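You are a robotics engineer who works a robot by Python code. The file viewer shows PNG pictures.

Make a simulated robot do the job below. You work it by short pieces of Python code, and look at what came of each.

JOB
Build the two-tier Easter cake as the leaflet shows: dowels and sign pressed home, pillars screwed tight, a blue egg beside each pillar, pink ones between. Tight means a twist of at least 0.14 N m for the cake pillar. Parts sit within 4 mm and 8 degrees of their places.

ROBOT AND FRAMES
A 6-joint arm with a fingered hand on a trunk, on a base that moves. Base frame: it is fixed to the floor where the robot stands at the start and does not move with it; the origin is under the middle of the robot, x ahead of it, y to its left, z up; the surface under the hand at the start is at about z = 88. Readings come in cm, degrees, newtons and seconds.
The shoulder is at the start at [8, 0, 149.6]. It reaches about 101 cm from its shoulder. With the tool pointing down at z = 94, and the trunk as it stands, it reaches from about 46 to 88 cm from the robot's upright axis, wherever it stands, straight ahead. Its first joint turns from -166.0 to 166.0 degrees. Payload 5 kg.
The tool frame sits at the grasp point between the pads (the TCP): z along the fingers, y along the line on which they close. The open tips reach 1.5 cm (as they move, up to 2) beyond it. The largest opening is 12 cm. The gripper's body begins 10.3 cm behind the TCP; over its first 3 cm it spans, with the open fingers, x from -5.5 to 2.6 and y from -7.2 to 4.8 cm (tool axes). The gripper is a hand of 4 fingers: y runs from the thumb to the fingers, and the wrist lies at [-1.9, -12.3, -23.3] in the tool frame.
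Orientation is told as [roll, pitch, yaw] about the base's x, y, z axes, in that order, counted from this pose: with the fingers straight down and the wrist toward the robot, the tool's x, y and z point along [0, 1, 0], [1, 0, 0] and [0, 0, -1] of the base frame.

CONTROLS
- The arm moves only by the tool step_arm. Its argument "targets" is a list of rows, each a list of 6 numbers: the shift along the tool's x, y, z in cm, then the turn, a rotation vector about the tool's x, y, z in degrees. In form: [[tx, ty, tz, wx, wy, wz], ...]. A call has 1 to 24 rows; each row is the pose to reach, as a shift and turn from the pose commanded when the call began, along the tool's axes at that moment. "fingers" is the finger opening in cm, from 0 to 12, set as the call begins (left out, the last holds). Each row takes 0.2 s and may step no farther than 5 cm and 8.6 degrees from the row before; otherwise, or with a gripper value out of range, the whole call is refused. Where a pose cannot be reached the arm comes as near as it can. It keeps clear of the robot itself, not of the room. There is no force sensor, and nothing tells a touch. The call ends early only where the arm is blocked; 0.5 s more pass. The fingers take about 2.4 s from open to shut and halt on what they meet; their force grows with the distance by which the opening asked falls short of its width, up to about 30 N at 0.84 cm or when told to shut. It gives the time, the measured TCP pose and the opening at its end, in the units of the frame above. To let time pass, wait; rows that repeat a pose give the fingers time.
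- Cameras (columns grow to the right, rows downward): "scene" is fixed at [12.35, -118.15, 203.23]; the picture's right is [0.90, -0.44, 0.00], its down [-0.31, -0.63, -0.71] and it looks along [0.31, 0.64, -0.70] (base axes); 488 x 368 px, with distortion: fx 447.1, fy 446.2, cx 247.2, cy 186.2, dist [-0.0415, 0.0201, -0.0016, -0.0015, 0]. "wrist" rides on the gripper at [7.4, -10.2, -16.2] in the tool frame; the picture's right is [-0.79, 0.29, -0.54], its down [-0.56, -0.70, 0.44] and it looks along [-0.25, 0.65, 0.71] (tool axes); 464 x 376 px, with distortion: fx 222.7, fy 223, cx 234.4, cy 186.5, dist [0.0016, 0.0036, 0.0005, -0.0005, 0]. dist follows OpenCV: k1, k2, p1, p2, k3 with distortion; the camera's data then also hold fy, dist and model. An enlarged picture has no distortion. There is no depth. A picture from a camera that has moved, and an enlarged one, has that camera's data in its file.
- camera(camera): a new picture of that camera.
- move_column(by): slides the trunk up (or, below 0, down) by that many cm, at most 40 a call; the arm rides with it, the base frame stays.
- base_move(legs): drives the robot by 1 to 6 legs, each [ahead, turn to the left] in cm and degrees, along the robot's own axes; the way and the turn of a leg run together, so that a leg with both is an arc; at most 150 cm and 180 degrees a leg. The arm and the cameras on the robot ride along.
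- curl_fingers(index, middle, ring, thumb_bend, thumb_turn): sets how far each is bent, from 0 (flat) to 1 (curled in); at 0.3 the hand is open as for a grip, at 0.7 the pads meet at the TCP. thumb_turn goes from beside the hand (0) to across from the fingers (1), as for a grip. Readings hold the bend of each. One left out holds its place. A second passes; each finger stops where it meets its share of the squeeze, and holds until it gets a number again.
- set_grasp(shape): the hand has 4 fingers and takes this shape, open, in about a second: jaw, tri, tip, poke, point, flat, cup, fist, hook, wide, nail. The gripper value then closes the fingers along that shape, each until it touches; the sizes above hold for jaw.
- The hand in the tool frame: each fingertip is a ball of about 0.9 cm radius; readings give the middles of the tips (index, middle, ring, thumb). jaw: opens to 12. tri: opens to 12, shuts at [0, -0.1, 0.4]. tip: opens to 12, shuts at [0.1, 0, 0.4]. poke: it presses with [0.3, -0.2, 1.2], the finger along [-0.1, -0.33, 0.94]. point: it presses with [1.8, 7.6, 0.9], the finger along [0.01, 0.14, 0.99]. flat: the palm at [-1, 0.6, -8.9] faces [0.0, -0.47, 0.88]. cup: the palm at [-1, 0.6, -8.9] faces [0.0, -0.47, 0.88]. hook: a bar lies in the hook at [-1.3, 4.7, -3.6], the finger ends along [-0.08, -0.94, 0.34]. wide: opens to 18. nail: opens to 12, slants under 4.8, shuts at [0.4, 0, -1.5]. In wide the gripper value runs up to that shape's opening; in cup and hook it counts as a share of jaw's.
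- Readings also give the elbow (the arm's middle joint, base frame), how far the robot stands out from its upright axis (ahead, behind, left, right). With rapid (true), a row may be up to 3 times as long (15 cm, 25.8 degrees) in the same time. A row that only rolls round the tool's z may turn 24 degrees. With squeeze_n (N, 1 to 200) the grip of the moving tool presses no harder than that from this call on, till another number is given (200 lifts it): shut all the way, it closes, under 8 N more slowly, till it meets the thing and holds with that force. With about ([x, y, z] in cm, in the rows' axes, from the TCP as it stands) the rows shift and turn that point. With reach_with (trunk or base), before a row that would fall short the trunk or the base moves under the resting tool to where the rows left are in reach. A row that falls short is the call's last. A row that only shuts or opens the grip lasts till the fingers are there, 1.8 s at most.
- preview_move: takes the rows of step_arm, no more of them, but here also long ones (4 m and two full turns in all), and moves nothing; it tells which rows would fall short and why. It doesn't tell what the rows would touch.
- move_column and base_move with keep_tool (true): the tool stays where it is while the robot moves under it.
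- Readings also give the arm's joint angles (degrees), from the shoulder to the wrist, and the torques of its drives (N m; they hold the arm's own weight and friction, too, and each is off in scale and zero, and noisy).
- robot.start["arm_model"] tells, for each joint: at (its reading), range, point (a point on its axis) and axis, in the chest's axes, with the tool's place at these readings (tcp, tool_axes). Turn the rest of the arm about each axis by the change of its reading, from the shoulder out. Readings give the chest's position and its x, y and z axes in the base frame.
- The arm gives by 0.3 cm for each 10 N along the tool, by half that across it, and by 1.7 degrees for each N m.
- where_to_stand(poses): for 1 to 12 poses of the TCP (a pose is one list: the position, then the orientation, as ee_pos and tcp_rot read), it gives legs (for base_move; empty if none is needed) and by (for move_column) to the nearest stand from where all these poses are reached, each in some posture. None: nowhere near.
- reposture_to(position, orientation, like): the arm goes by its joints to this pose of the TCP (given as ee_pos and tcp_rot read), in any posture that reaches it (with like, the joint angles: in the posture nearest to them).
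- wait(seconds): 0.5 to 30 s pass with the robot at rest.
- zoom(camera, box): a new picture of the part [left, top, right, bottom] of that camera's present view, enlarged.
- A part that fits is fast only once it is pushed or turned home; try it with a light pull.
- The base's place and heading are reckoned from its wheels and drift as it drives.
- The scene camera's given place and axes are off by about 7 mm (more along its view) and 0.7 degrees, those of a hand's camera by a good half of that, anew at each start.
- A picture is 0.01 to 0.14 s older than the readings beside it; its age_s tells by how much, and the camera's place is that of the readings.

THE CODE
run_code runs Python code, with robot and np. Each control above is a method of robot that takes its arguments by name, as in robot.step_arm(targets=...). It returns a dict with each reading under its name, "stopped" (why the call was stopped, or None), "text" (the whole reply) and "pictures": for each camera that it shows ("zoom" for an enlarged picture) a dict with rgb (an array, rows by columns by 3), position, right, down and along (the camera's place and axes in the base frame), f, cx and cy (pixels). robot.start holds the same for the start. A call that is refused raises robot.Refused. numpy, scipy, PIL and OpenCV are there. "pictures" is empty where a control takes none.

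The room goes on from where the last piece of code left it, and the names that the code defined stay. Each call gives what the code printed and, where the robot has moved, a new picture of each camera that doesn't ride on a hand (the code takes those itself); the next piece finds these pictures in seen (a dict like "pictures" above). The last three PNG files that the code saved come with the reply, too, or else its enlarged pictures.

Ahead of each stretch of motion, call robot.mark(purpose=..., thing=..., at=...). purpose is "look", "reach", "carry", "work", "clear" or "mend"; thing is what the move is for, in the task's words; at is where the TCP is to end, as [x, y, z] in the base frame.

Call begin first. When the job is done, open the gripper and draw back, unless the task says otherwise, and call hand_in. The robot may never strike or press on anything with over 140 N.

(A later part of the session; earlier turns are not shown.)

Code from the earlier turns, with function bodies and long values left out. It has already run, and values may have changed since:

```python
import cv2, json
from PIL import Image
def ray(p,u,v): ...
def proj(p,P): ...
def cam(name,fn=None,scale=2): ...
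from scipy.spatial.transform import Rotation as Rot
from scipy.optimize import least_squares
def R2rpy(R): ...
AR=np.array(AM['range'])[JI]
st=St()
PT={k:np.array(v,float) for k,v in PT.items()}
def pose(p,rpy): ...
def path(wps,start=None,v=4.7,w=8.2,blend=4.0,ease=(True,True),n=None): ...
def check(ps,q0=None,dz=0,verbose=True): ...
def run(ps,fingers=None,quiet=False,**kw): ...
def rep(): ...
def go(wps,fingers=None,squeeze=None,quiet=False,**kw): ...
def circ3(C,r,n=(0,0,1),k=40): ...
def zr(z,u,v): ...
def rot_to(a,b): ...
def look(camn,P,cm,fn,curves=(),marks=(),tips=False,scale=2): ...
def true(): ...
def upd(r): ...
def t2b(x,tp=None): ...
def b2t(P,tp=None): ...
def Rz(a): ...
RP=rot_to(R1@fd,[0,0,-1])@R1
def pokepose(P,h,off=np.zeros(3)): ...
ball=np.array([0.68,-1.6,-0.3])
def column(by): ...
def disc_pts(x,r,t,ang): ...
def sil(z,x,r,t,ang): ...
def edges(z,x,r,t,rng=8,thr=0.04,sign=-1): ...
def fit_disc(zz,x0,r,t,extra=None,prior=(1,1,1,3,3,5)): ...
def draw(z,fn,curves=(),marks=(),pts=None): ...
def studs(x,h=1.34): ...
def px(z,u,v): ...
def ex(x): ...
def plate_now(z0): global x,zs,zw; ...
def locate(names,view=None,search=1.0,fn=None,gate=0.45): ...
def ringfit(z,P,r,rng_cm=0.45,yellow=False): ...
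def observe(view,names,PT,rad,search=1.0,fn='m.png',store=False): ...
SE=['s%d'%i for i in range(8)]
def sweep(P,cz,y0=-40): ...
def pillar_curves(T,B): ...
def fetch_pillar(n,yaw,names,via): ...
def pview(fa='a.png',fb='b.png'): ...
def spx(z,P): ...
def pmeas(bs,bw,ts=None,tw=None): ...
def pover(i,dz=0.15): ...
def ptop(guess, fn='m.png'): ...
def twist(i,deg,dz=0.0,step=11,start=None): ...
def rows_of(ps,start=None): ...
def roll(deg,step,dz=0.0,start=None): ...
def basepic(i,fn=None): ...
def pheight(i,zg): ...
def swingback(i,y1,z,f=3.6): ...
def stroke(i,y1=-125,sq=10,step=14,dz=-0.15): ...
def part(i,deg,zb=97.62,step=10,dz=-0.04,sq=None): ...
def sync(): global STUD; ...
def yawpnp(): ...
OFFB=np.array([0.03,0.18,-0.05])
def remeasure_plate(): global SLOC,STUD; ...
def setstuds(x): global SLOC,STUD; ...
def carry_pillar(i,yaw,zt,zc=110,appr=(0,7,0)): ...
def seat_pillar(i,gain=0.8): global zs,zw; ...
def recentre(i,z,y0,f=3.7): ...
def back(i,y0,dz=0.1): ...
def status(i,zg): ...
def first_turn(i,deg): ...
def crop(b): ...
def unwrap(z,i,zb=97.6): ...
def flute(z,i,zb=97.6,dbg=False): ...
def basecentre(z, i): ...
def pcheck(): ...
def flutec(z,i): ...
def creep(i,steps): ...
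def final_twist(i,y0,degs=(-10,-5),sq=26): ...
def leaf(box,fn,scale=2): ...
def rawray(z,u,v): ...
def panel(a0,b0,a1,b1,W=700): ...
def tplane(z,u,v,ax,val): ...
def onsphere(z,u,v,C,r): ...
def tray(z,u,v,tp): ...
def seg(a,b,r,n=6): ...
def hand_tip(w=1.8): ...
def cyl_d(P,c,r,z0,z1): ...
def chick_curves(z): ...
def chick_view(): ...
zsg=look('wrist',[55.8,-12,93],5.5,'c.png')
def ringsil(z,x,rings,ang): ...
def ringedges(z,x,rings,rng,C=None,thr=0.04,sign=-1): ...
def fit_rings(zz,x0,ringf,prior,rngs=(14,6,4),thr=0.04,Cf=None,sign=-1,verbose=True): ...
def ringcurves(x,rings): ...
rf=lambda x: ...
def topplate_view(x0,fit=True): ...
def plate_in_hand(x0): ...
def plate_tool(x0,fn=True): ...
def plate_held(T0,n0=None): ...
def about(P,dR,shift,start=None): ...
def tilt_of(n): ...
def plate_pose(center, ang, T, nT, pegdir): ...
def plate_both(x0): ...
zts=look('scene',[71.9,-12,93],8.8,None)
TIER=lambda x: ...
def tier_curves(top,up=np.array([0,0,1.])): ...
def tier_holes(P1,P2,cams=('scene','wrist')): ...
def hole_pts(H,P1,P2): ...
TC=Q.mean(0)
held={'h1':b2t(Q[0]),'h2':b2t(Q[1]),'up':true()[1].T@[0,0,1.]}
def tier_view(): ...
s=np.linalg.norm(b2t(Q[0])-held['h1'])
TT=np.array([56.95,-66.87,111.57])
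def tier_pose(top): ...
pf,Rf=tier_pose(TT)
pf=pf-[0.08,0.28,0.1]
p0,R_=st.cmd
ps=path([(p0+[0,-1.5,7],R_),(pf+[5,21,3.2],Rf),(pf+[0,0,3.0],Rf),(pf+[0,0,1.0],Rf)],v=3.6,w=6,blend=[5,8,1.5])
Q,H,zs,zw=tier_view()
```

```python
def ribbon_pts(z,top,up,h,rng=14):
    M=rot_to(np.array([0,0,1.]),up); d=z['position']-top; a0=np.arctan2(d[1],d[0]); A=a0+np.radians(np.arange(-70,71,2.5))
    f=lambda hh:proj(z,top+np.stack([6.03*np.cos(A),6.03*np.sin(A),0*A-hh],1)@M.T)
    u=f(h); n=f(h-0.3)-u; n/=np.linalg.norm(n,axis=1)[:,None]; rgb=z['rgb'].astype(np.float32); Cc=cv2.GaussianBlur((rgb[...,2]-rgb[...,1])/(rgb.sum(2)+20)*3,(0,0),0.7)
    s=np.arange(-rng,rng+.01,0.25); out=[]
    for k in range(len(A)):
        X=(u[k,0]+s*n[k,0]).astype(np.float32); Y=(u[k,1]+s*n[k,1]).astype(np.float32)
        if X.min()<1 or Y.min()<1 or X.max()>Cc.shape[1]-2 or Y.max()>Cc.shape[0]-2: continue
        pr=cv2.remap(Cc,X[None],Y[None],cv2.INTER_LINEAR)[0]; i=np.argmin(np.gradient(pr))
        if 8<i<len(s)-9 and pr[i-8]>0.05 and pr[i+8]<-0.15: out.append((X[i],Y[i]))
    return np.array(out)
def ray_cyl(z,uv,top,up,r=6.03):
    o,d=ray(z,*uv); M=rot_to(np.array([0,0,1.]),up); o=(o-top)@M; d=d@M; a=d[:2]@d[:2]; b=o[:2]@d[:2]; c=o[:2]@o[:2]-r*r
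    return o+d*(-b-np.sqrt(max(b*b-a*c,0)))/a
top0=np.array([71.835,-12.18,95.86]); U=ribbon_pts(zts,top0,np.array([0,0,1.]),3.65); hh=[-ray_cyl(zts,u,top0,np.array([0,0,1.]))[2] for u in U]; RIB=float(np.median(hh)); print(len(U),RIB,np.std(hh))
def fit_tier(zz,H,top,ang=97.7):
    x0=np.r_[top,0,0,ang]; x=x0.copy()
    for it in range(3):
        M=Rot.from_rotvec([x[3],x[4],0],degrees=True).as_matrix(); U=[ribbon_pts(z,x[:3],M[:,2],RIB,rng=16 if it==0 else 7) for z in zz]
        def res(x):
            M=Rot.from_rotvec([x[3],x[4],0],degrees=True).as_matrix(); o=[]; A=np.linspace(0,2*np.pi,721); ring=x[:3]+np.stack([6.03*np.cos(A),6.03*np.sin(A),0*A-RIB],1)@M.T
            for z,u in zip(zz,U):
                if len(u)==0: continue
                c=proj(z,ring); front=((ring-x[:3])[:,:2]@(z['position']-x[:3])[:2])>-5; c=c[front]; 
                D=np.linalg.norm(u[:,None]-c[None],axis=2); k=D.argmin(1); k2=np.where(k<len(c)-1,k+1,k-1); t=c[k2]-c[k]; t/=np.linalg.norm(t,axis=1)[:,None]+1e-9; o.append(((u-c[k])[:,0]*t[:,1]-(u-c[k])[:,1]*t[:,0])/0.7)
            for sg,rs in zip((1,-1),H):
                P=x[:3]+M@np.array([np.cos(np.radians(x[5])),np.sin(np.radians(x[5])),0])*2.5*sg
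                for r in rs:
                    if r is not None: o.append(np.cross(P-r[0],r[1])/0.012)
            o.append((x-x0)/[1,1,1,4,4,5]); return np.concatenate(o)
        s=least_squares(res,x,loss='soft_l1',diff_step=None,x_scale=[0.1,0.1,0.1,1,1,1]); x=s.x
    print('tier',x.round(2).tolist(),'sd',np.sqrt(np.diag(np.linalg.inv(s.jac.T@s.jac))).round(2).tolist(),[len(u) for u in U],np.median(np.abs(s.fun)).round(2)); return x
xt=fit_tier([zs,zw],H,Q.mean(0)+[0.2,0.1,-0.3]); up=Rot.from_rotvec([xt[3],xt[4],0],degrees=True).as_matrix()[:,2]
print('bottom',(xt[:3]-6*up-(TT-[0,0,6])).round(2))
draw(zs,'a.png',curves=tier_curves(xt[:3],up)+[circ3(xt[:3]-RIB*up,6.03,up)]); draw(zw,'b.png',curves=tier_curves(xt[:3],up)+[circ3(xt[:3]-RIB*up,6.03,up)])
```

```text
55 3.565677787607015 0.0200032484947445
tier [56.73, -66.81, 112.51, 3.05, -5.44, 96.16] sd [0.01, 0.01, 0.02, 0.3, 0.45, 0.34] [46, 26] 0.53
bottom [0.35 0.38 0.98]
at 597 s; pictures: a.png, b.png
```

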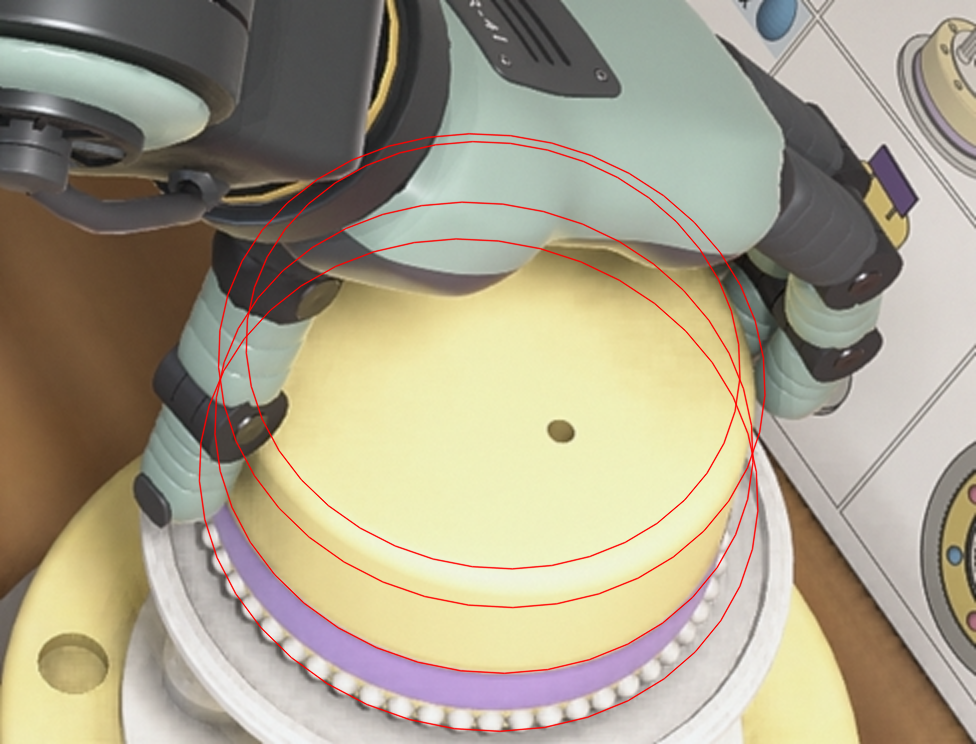

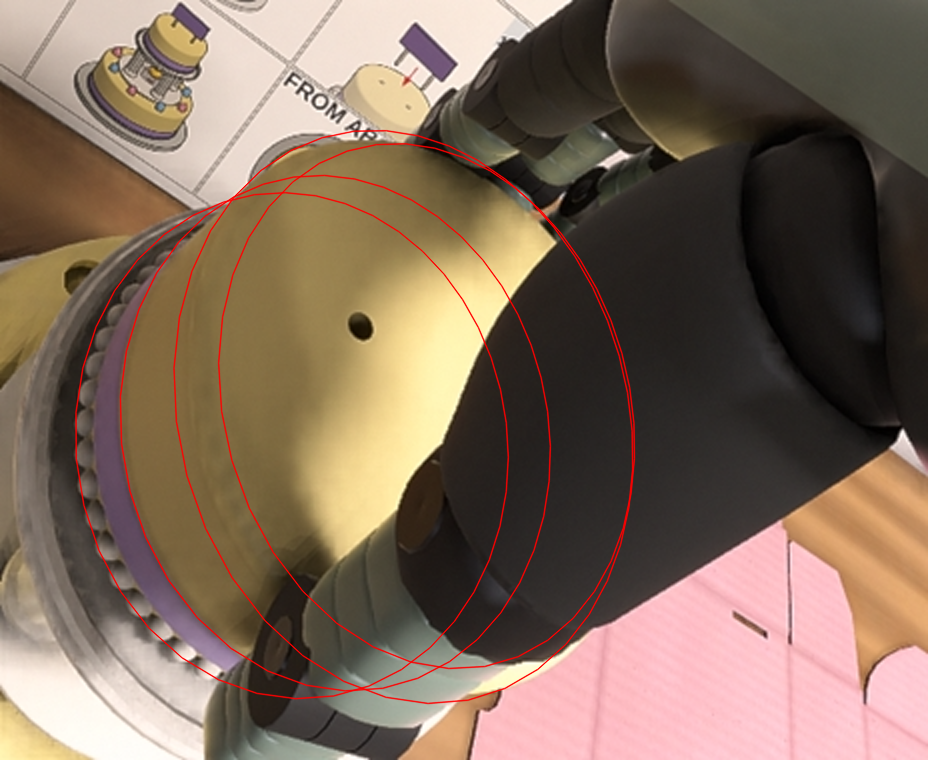

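```python
from scipy.spatial import ConvexHull
TPROF=[(6.0,0.6+3.0),(6.0,0.6),(5.92,0.3),(5.7,0.08),(5.4,0.0)]
def hull_d(z,x,pts,prof):
    M=Rot.from_rotvec([x[3],x[4],0],degrees=True).as_matrix(); A=np.linspace(0,2*np.pi,240,endpoint=False)
    P=np.vstack([x[:3]+np.stack([r*np.cos(A),r*np.sin(A),0*A-h],1)@M.T for r,h in prof]); u=(proj(z,P)+.5)*2-.5; eq=ConvexHull(u).equations
    return (np.array(pts)@eq[:,:2].T+eq[:,2]).max(1)
SW=[(290,151),(350,141.5),(400,146),(450,161),(500,189),(545,231),(500,690),(560,661),(228,201)]; SS=[(755.5,385),(748,450),(738,495)]
print(hull_d(zts,np.r_[top0,0,0],[(490,47),(152,300),(835,300),(300,84),(700,108)],TPROF).round(1))
def fit_tier2(zz,H,x0,SIL):
    x=x0.copy()
    M=Rot.from_rotvec([x[3],x[4],0],degrees=True).as_matrix(); U=[ribbon_pts(z,x[:3],M[:,2],RIB,rng=7) for z in zz]
    def res(x):
        M=Rot.from_rotvec([x[3],x[4],0],degrees=True).as_matrix(); o=[]; A=np.linspace(0,2*np.pi,721); ring=x[:3]+np.stack([6.03*np.cos(A),6.03*np.sin(A),0*A-RIB],1)@M.T
        for z,u,sl in zip(zz,U,SIL):
            c=proj(z,ring); eq=ConvexHull(c[:-1]).equations; o.append((u@eq[:,:2].T+eq[:,2]).max(1)/1.5); o.append(hull_d(z,x,sl,TPROF)/1.0)
        for sg,rs in zip((1,-1),H):
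            P=x[:3]+M@np.array([np.cos(np.radians(x[5])),np.sin(np.radians(x[5])),0])*2.5*sg
            for r in rs:
                if r is not None: o.append(np.cross(P-r[0],r[1])/0.02)
        o.append((x-x0)/[1,1,1,6,6,5]); return np.concatenate(o)
    s=least_squares(res,x,x_scale=[0.1,0.1,0.1,1,1,1]); x=s.x
    print('tier',x.round(2).tolist(),'sd',np.sqrt(np.diag(np.linalg.inv(s.jac.T@s.jac))).round(2).tolist(),np.abs(s.fun).max().round(1)); return x
xt=fit_tier2([zs,zw],H,xt,[SS,SW]); up=Rot.from_rotvec([xt[3],xt[4],0],degrees=True).as_matrix()[:,2]
print('bottom',(xt[:3]-6*up-(TT-[0,0,6])).round(2))
draw(zs,'a.png',curves=tier_curves(xt[:3],up)+[circ3(xt[:3]-RIB*up,6.03,up)]); draw(zw,'b.png',curves=tier_curves(xt[:3],up)+[circ3(xt[:3]-RIB*up,6.03,up)])
```

```text
[ 1.2 -0.1  0.9  1.7 -5.6]
tier [56.83, -66.77, 112.42, 1.97, 0.77, 96.1] sd [0.01, 0.01, 0.01, 0.29, 0.22, 0.39] 6.6
bottom [-0.2   0.3   0.86]
at 597 s; pictures: a.png, b.png
```

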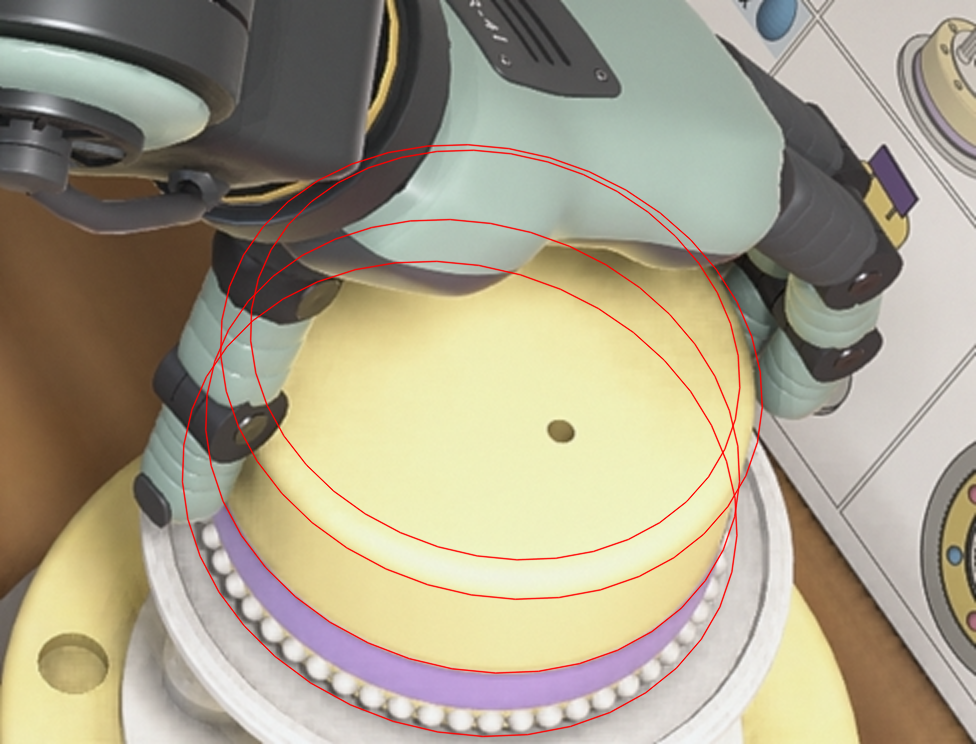

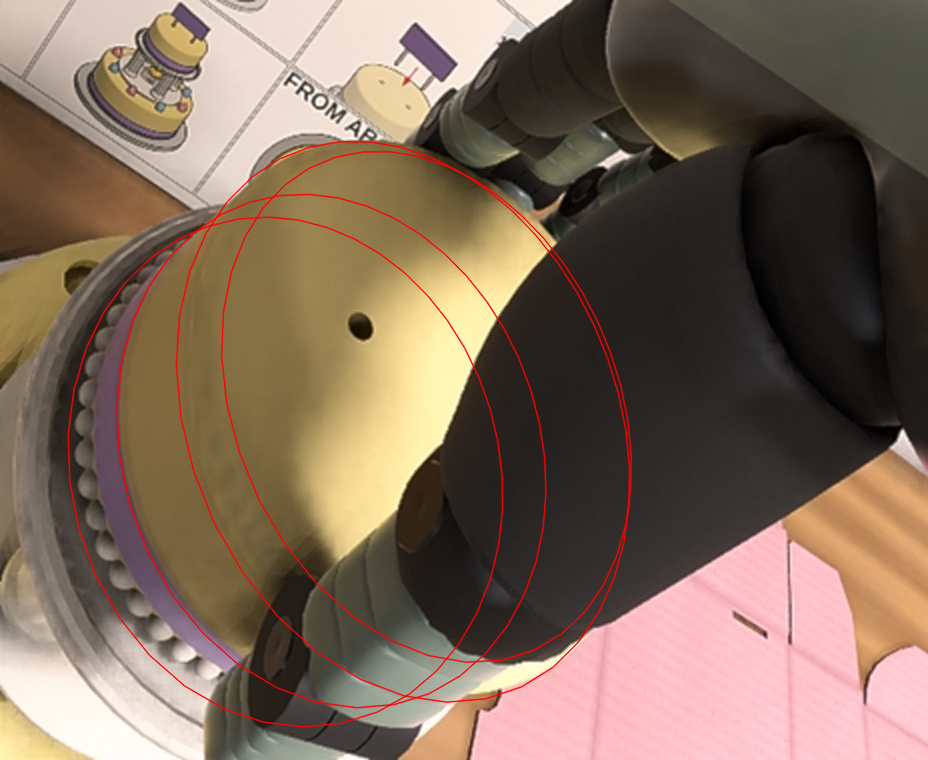

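```python
BZ=[(144,487),(146,512),(153,539),(165,565),(181,589),(200,612),(223,634),(249,654),(279,671),(312,686),(346,698),(382,709),(419,717),(458,721),(497,724),(537,722),(574,719),(611,711),(645,701),(679,688),(709,671),(736,652),(760,632),(780,610),(797,587),(810,563),(819,537),(824,512)]
s=least_squares(lambda p:hull_d(zts,np.r_[top0,0,0],BZ,[(p[0],p[1])]),[6.1,5.7]); BEAD=tuple(s.x); print(BEAD,np.abs(s.fun).max())
BS=[(210,534),(221,560),(233,585),(251,607),(272,628),(294,648),(319,666),(345,683),(374,696),(404,707),(432,715),(461,720),(491,721),(521,720),(551,716),(578,709),(604,699),(629,686),(651,671),(671,652),(688,632),(702,610),(713,587),(721,563)]
BW=[(131,292),(103,338),(95,364),(88,392),(86,421),(86,452),(89,484),(96,517),(107,546),(121,575),(141,603),(162,629),(185,650),(208,668)]
def res(x):
    M=Rot.from_rotvec([x[3],x[4],0],degrees=True).as_matrix(); o=[hull_d(zs,x,BS,[BEAD])/2,hull_d(zw,x,BW,[BEAD])/2,hull_d(zw,x,SW[:6],TPROF)/1.5,hull_d(zs,x,SS,TPROF)/2]
    for sg,rs in zip((1,-1),H):
        P=x[:3]+M@np.array([np.cos(np.radians(x[5])),np.sin(np.radians(x[5])),0])*2.5*sg
        for r in rs:
            if r is not None: o.append(np.cross(P-r[0],r[1])/0.02)
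    return np.concatenate(o)
s=least_squares(res,xt,x_scale=[0.1,0.1,0.1,1,1,1]); xt=s.x; print(xt.round(2),s.fun.round(1))
up=Rot.from_rotvec([xt[3],xt[4],0],degrees=True).as_matrix()[:,2]; print('bottom',(xt[:3]-6*up-(TT-[0,0,6])).round(2))
```

```text
(np.float64(6.109790943877628), np.float64(5.506715870904701)) 2.0752662144793703
[ 56.78 -66.8  112.45   2.33  -1.2   96.09] [-0.7 -0.8  0.  -0.9 -1.8 -1.7 -1.9 -1.1 -1.3 -0.9 -0.3  0.1 -0.2 -0.
  0.2  0.2  0.  -0.1 -0.4 -1.2 -1.7 -2.3 -2.6 -2.9 -0.7  0.2 -0.3 -0.1
 -0.9 -1.1 -1.1 -1.1 -1.8 -2.1 -3.4 -3.5 -4.  -3.6  1.3 -3.6 -5.1 -4.1
 -2.7 -2.6 -3.3 -3.1 -1.7 -1.6  0.9 -1.4  0.7  1.2  1. ]
bottom [-0.05  0.32  0.88]
at 597 s; pictures: none, as the robot has not moved
```

```python
Bt=xt[:3]-6*up; dR=Rz(1.6)@rot_to(up,np.array([0,0,1.])); pt,Rt=true(); p0,R_=st.cmd
tgt_b=TT-[0,0,6]
def tp_for(h): return (p0+(tgt_b+[0,0,h]+dR@(pt-Bt)-pt),dR@R_)
run([tp_for(0.6),tp_for(0.3),tp_for(0.05),tp_for(-0.15),tp_for(-0.15)])
locate(SE)
P1,P2=[TT+Rz(97.7)@np.array([2.5*s_,0,0]) for s_ in (1,-1)]; H=tier_holes(P1,P2); Q=hole_pts(H,P1,P2); print(Q.mean(0)-TT,np.linalg.norm(Q[0]-Q[1]),np.degrees(np.arctan2(*(Q[0]-Q[1])[1::-1])))
cs=tier_curves(TT)+[circ3(TT-[0,0,RIB],6.03,[0,0,1])]
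zs=look('scene',TT+[0,0,-3],10,'a.png',curves=cs); zw=look('wrist',TT+[0,0,-2],10,'b.png',curves=cs)
```

```text
t 598.1 pos [56.88, -66.18, 109.82] rot [-2.0, 0.6, 0.8] w 12.02 | err [0.14 0.34 0.26] [ 0.01 -0.42 -0.02]
   tips [[0.69, 6.98, 0.38], [-1.42, 6.61, 0.59], [-3.58, 6.37, 0.03], [0.02, -6.85, 0.31]] q [51.3, 37.7, 0.0, 82.3, 27.3, -94.1, -45.2] tau [-0.99, 24.16, 2.55, 7.38, 0.76, 0.6, 0.27]
pnp [-0.05  0.07 -0.06  0.   -0.07 -0.07] {'s0': 0.5, 's6': 0.2, 's7': 0.5}
true-meas [0.04 0.03 0.19] true-cmd [0.17 0.37 0.46] [ 0.09 -0.47  0.05]
  one True [ 56.67 -64.43 111.57]
  one False [ 57.3  -69.25 111.57]
[0.03639119 0.02976617 0.        ] 4.857095196397003 97.41130155295387
at 598 s; pictures: scene, a.png, b.png
```

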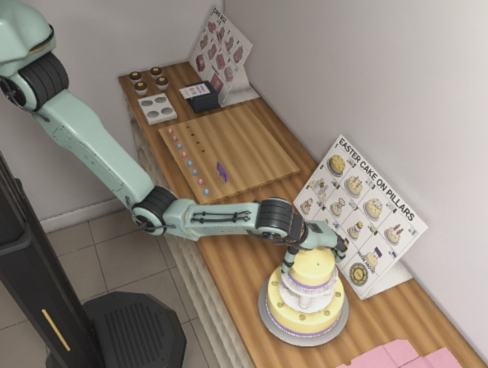

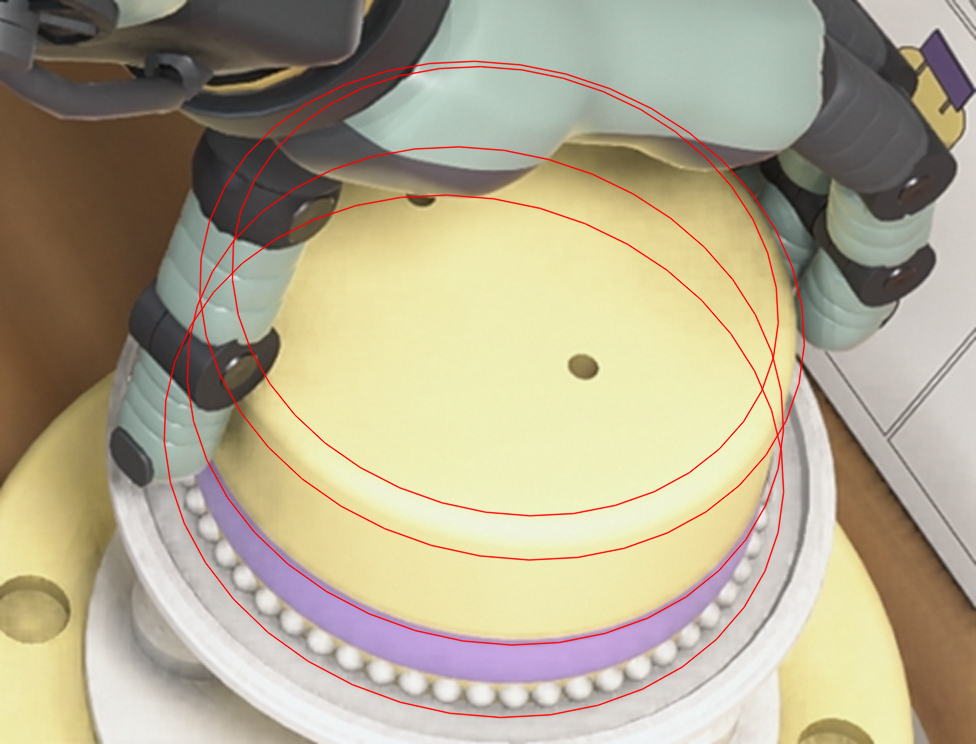

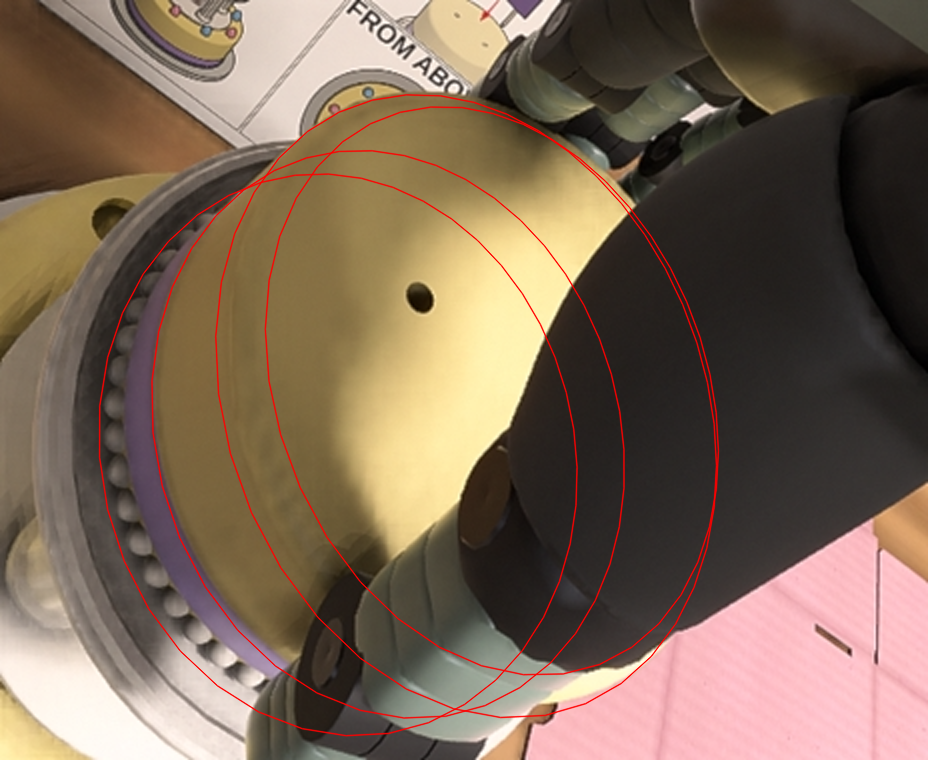

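```python
robot.mark(purpose='clear',thing='small tier',at=(st.cmd[0]+[0,0,5.5]).round(1).tolist())
p0,R_=st.cmd; run([(p0+[0,0,0.12],R_)]*4,fingers=14.8); print([float(np.linalg.norm((t2b(t)-TT)[:2]).round(2)) for t in st.last['fingertips']])
go([(p0+[0,0,5.5],R_)],v=1.8); locate(SE)
H=tier_holes(P1,P2); Q=hole_pts(H,P1,P2); print(Q.mean(0)-TT,np.linalg.norm(Q[0]-Q[1]),np.degrees(np.arctan2(*(Q[0]-Q[1])[1::-1])))
zs=look('scene',TT+[0,0,-3],10,'a.png',curves=cs); zw=look('wrist',TT+[0,0,-2],10,'b.png',curves=cs)
zsg_s=look('scene',[55.8,-12,93],5.5,'c.png')
```

```text
t 599.4 pos [56.97, -66.26, 109.78] rot [-1.9, 0.8, 0.8] w 15.59 | err [0.23 0.26 0.1 ] [ 0.11 -0.22 -0.02]
   tips [[0.78, 8.24, -0.46], [-1.5, 8.16, -0.3], [-3.58, 7.85, -0.58], [0.01, -9.01, -1.0]] q [51.2, 37.8, 0.0, 82.1, 27.0, -94.3, -45.1] tau [-0.15, 25.22, 1.82, 7.76, 1.16, 0.85, 0.24]
[8.39, 8.24, 8.42, 8.99]
check rows 5 err 0.02 margin 15 elbow z 120 maxdq 2 q [  51.   41.   85.   27. -100.  -42.]
t 601.4 pos [56.97, -66.25, 115.31] rot [-1.9, 0.8, 0.8] w 14.71 | err [0.23 0.27 0.25] [ 0.11 -0.22 -0.02]
   tips [[0.83, 8.17, -0.48], [-1.48, 8.39, -0.46], [-3.6, 8.3, -0.75], [0.07, -8.42, -0.46]] q [51.2, 41.4, 0.0, 85.0, 27.4, -100.1, -42.1] tau [0.17, 26.42, 2.17, 7.86, 1.09, 0.95, 0.28]
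pnp [-0.05 -0.02 -0.07  0.01 -0.06  0.  ] {'s0': 0.5, 's6': 0.1, 's7': 0.4}
true-meas [-0.02 -0.01 -0.12] true-cmd [0.21 0.26 0.13] [ 0.14 -0.22  0.05]
  both [ 56.52 -64.38 111.71] [0.027, 0.027]
  both [ 57.26 -69.31 111.68] [0.026, 0.026]
[-0.06058489  0.02593447  0.12704176] 4.988350908451798 98.6011170669265
at 601 s; pictures: scene, a.png, b.png, c.png
```

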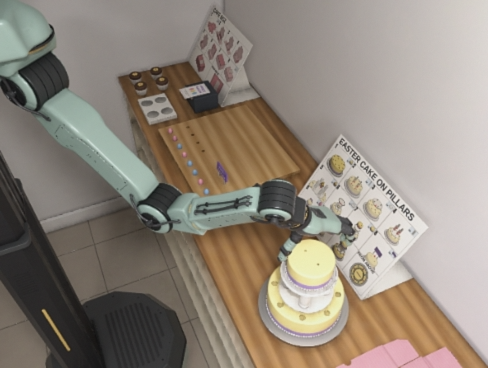

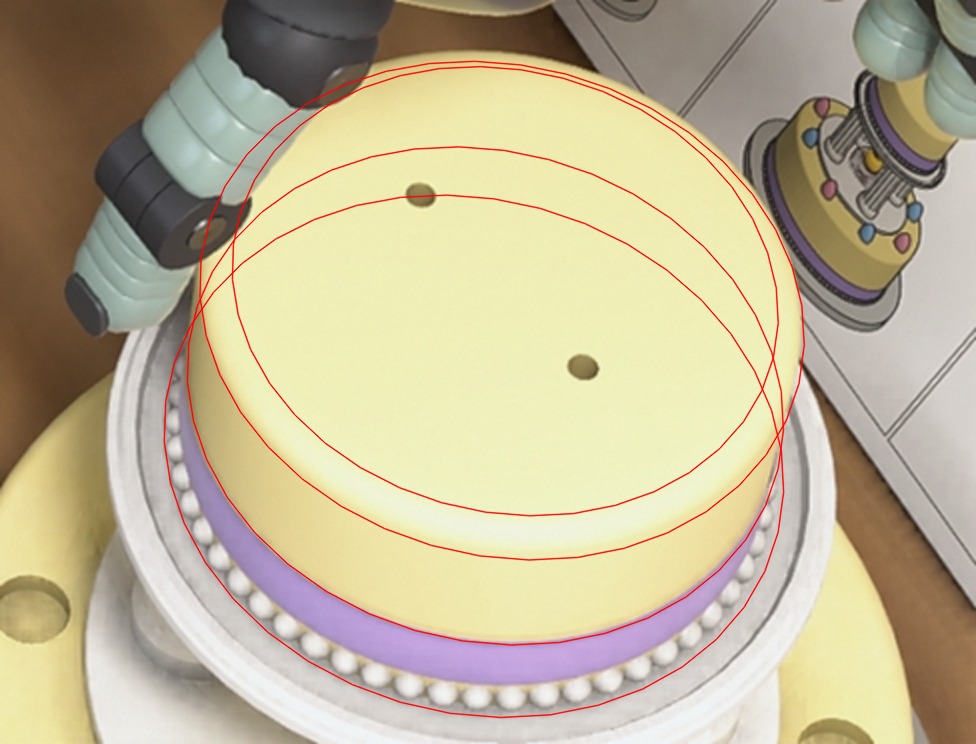

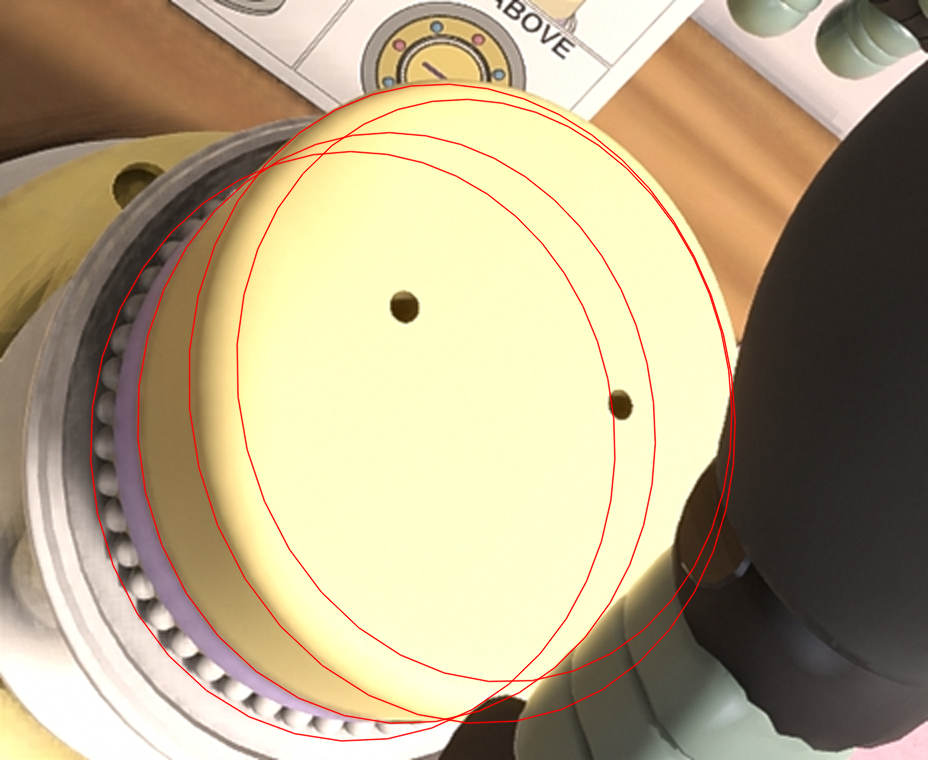

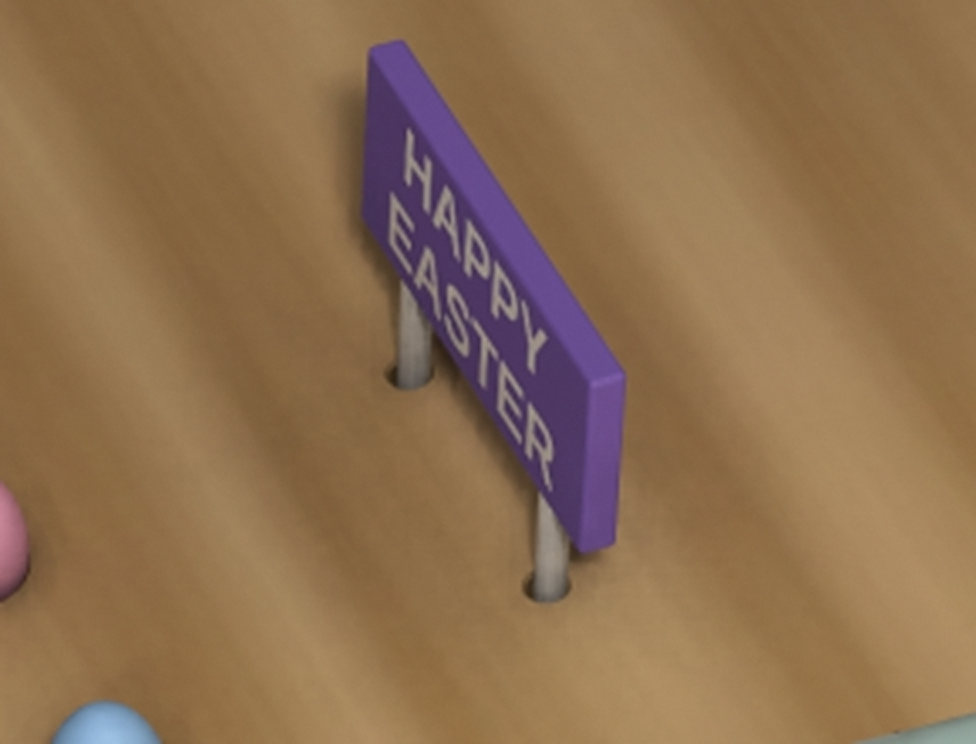

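```python
import inspect
rep()
```

```text
t 601.4 pos [56.97, -66.25, 115.31] rot [-1.9, 0.8, 0.8] w 14.71 | err [0.23 0.27 0.25] [ 0.11 -0.22 -0.02]
   tips [[0.83, 8.17, -0.48], [-1.48, 8.39, -0.46], [-3.6, 8.3, -0.75], [0.07, -8.42, -0.46]] q [51.2, 41.4, 0.0, 85.0, 27.4, -100.1, -42.1] tau [0.17, 26.42, 2.17, 7.86, 1.09, 0.95, 0.28]
at 601 s; pictures: none, as the robot has not moved
```

```python
Image.fromarray(np.hstack([panel(0.73,0.39,0.99,0.70,W=600),cv2.resize(panel(0.49,0.68,0.75,0.99,W=600),(600,panel(0.73,0.39,0.99,0.70,W=600).shape[0]))])).save('a.png')
zs=look('scene',[55.83,-12,93],7,'b.png')
s=cam('scene','c.png')
```

```text
at 601 s; pictures: a.png, b.png, c.png
```

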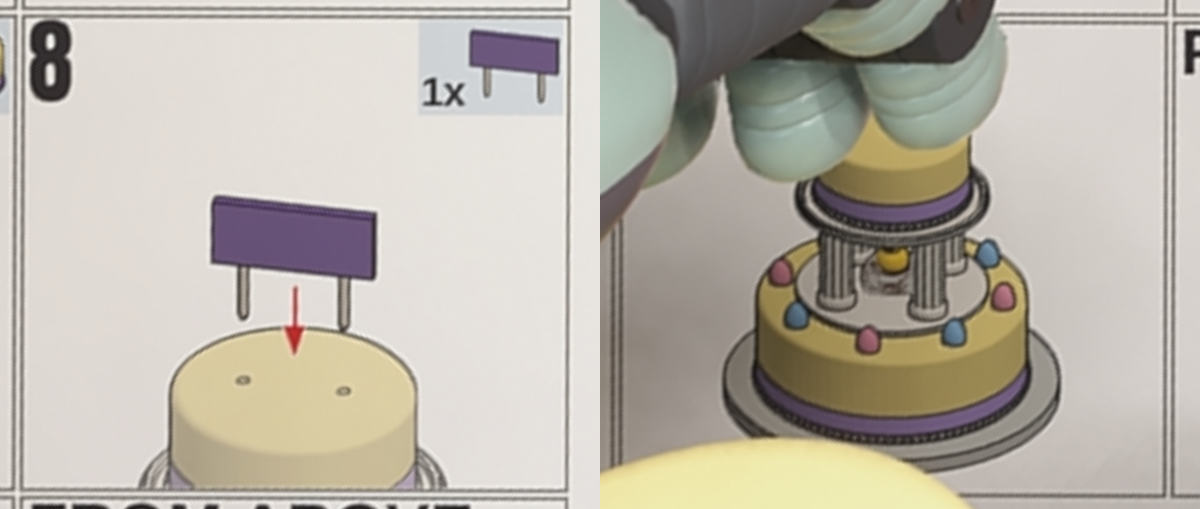

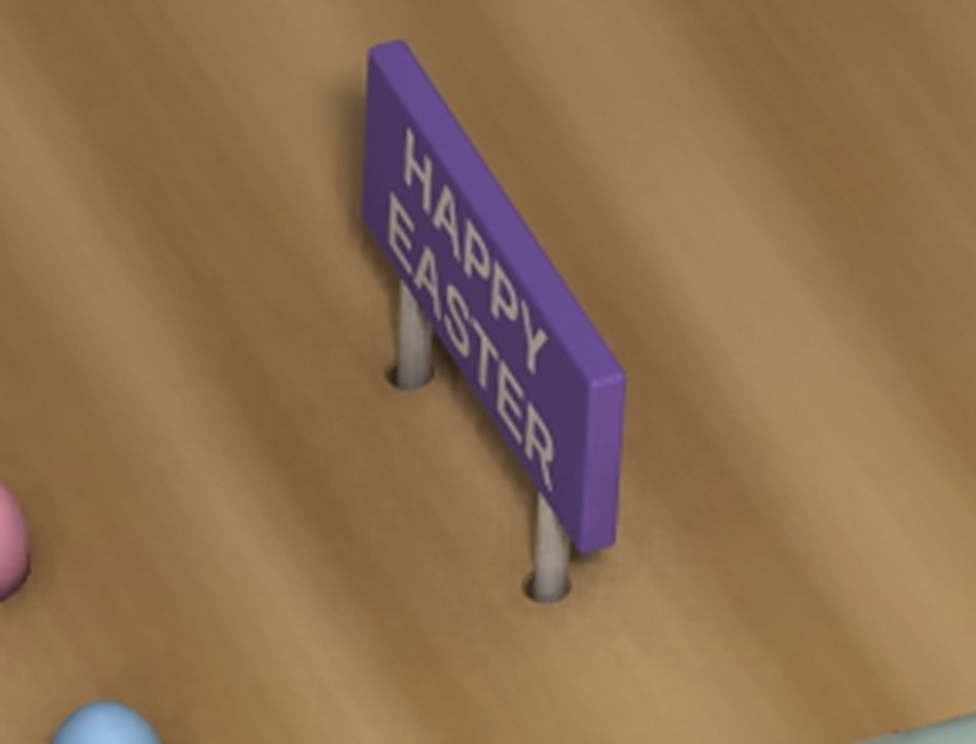

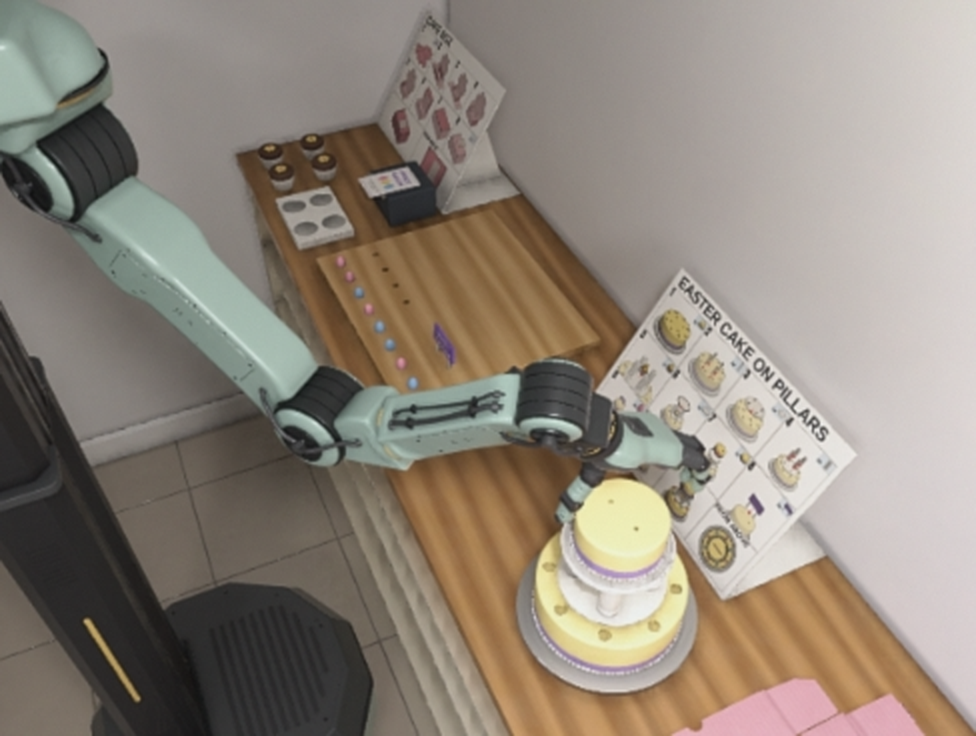

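```python
def onz(z,u,v,h):
    o,d=zr(z,u,v); return o+d*(h-o[2])/d[2]
h1=onz(zs,410,375,89.85); h2=onz(zs,547,587,89.85); print(h1.round(2),h2.round(2),np.linalg.norm(h1-h2))
print(zsg['position'],zsg.get('scale'))
draw(zsg,'a.png',marks=[h1,h2])
```

```text
[55.82 -8.61 89.85] [ 55.87 -13.58  89.85] 4.9762543167393725
[ 43.72534947  19.1636685  100.76967313] 2
at 601 s; pictures: a.png
```

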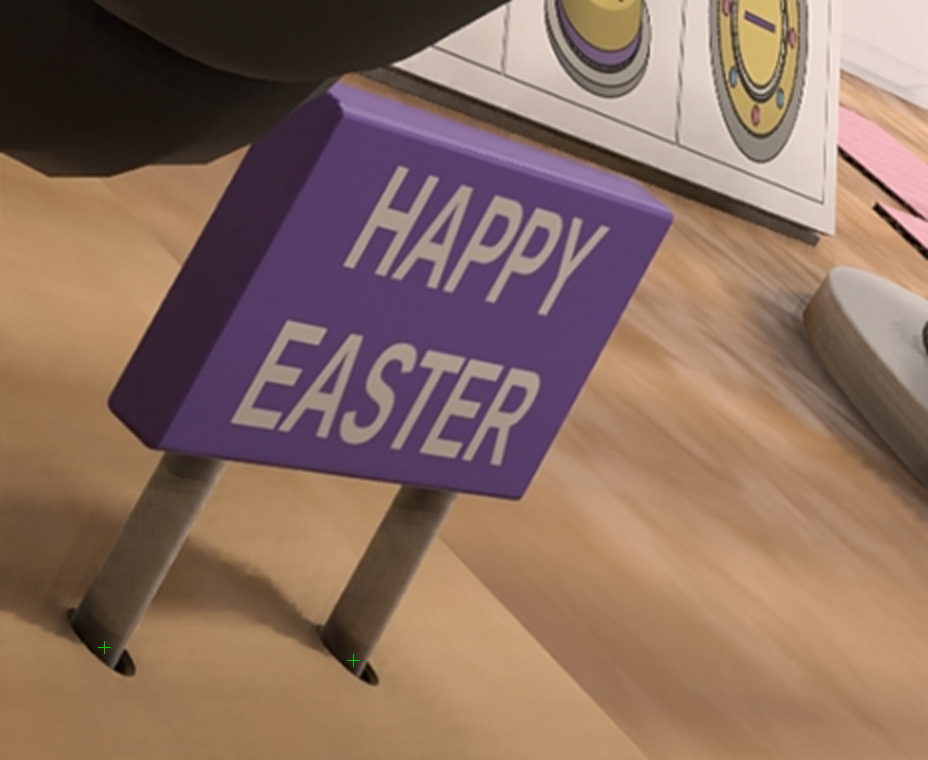

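```python
from scipy.optimize import least_squares
def pj(z,X): return (proj(z,np.atleast_2d(X))+.5)*z['scale']-.5
def signpts(x):
    c=x[:3]; R=Rot.from_rotvec(x[3:6],degrees=True).as_matrix(); L,H,T=x[6:9]
    return lambda a,b,h: c+R@np.array([a*T/2,b*L/2,-h*H])
obs=[(zs,(-1,1,0),(369,47)),(zs,(1,1,0),(403,39)),(zs,(-1,-1,0),(589,380)),(zs,(1,-1,0),(627,371)),(zs,(-1,-1,1),(581,554)),(zs,(1,-1,1),(616,543)),(zs,(-1,1,1),(362,214)),
     (zsg,(-1,1,0),(346,108)),(zsg,(-1,-1,0),(676,213)),(zsg,(-1,-1,1),(521,500)),(zsg,(-1,1,1),(155,450)),(zsg,(1,1,1),(106,407))]
def res(x):
    f=signpts(x); return np.concatenate([pj(z,f(*k))[0]-u for z,k,u in obs])
r=least_squares(res,[55.85,-11.1,95.5,0,0,0,8,3.3,0.6]); print(r.x.round(2),r.fun.round(0))
```

```text
[ 56.31 -11.06  95.19   0.12   4.13   0.87   7.84   3.35   0.55] [-1.  0. -1. -1.  2.  1. -0.  0.  0. -2.  0. -1. -1.  3. -1. -1.  1.  0.
 -0.  2. -1.  1.  2. -2.]
at 601 s; pictures: none, as the robot has not moved
```

```python
SG=r.x.copy(); print(AR, Q, OFFB)
for p,rp in [([56.2,-11.06,94.1],[0,4,0.8]),([56.9,-66.85,119],[0,0,8.6]),([56.9,-66.85,119],[0,-4,8.6]),([56.9,-66.85,115.5],[0,0,8.6])]:
    for dz in (0,5):
        print(p,rp,dz); check([pose(p,rp)],dz=dz)
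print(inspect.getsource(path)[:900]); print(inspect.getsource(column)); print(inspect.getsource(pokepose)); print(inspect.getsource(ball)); print(R2rpy(RP))
```

```text
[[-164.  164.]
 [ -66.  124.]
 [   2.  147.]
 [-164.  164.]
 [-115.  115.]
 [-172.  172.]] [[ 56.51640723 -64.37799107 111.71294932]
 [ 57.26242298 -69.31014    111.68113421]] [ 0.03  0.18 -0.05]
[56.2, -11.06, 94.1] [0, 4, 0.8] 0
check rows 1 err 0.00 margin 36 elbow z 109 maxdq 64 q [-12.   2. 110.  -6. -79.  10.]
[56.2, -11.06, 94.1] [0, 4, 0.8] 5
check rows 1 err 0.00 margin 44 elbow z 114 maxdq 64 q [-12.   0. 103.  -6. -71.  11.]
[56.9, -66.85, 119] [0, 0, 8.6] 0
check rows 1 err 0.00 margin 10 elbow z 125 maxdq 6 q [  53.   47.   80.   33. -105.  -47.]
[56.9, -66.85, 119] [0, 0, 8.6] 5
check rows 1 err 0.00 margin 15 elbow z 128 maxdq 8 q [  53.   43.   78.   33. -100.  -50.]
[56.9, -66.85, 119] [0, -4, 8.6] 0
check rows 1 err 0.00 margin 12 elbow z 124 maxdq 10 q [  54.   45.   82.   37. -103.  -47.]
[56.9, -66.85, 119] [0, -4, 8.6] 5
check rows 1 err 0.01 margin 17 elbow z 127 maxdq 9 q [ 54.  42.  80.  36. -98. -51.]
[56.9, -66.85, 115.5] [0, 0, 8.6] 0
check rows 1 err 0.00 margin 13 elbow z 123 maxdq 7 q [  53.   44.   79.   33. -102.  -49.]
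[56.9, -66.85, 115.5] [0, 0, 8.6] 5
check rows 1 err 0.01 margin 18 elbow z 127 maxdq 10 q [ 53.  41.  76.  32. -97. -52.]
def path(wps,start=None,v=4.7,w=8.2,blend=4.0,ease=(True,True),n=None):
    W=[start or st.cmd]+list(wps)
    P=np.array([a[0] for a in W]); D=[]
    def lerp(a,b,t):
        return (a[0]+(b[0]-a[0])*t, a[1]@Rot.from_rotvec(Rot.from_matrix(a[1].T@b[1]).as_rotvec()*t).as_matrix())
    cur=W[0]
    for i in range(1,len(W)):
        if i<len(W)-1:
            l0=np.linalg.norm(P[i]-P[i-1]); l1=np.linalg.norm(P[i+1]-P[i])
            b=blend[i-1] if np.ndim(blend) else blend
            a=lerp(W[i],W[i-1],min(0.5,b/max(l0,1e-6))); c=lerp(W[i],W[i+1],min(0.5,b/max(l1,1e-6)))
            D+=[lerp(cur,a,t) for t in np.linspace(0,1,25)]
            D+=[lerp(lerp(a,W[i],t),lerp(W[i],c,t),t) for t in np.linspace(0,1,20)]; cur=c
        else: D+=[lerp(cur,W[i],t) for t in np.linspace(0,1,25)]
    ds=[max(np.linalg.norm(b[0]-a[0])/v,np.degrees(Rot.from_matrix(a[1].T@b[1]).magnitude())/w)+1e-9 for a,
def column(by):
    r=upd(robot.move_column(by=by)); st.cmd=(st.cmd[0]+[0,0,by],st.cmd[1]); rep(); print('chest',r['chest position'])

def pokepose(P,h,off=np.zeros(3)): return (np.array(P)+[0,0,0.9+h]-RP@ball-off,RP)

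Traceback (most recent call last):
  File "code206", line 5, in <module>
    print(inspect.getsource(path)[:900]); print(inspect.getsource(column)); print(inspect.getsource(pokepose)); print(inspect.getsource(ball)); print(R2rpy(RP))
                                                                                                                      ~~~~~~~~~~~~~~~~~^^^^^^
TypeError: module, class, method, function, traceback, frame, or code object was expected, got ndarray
at 601 s; pictures: none, as the robot has not moved
```

```python
robot.mark(purpose='reach',thing='sign',at=[56.2,-11.06,94.1])
r=upd(robot.set_grasp(shape='tri')); print(r['fingertips'],r['gripper_width'])
go([pose([57,-58,118],[-1,1,0.8]),pose([56.6,-20,106],[0,3,0.8]),pose([56.5,-11.2,99.0],[0,3.5,0.8])],fingers=3.4,squeeze=14,blend=[4,5])
w=cam('wrist','a.png')
```

```text
[[1.07, 6.89, 0.38], [-1.25, 6.88, 0.48], [-3.3, -0.77, -6.15], [0.1, -6.99, 0.24]] 11.88
check rows 14 err 0.00 margin 6 elbow z 109 maxdq 8 q [-12.   4. 116.  -6. -87.   9.]
t 605.7 pos [56.61, -10.9, 99.0] rot [0.1, 3.4, 1.0] w 3.4 | err [0.11 0.3  0.  ] [ 0.1  -0.1   0.19]
   tips [[1.15, 2.64, 0.42], [-1.11, 2.58, 0.49], [-3.25, -0.81, -6.57], [0.02, -2.76, 0.25]] q [-12.4, 4.2, 0.0, 115.9, -6.0, -87.0, 9.3] tau [-0.15, 12.45, 2.38, 9.96, 0.11, 1.16, 0.23]
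at 606 s; pictures: scene, a.png
```

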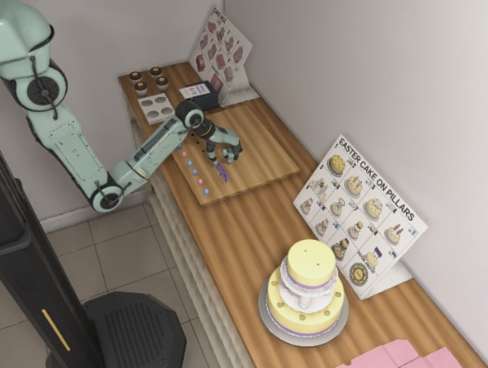

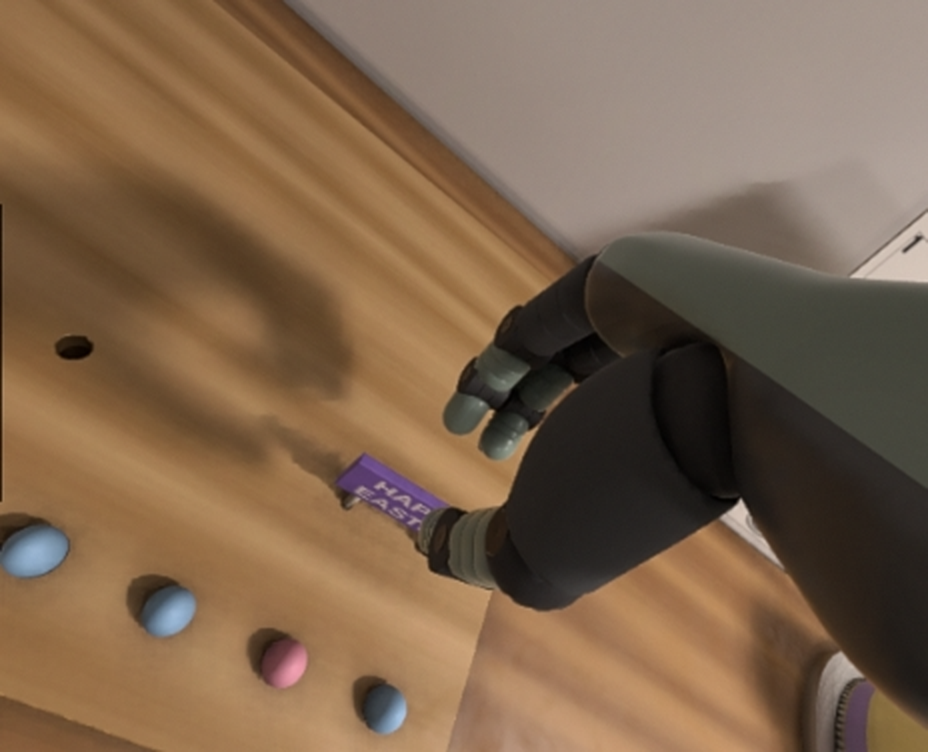

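```python
def sign_curves(c,R,leg=3.0,L=7.9,H=3.38,T=0.58):
    f=lambda a,b,h: c+R@np.array([a*T/2,b*L/2,-h*H])
    cs=[np.array([f(a,1,0),f(a,-1,0),f(a,-1,1),f(a,1,1),f(a,1,0)]) for a in (-1,1)]
    for b in (-2.5,2.5):
        cs.append(np.array([c+R@[0,b,-H],c+R@[0,b,-H-leg]]))
    return cs
Rs=Rot.from_rotvec(SG[3:6],degrees=True).as_matrix()
PT['g1']=h1; PT['g2']=h2
ob=locate(['e4'])
zw=look('wrist',[56,-10,94],6,'a.png',curves=sign_curves(SG[:3],Rs),marks=[h1,h2],tips=True)
zz=look('scene',[56,-11,96],8,'b.png',curves=sign_curves(SG[:3],Rs),tips=True)
```

```text
pnp [-0.04  0.   -0.03 -0.   -0.02 -0.  ] {'e4': 0.0}
true-meas [-0.01 -0.    0.  ] true-cmd [0.1 0.3 0. ] [-0.03 -0.16  0.19]
at 606 s; pictures: a.png, b.png
```

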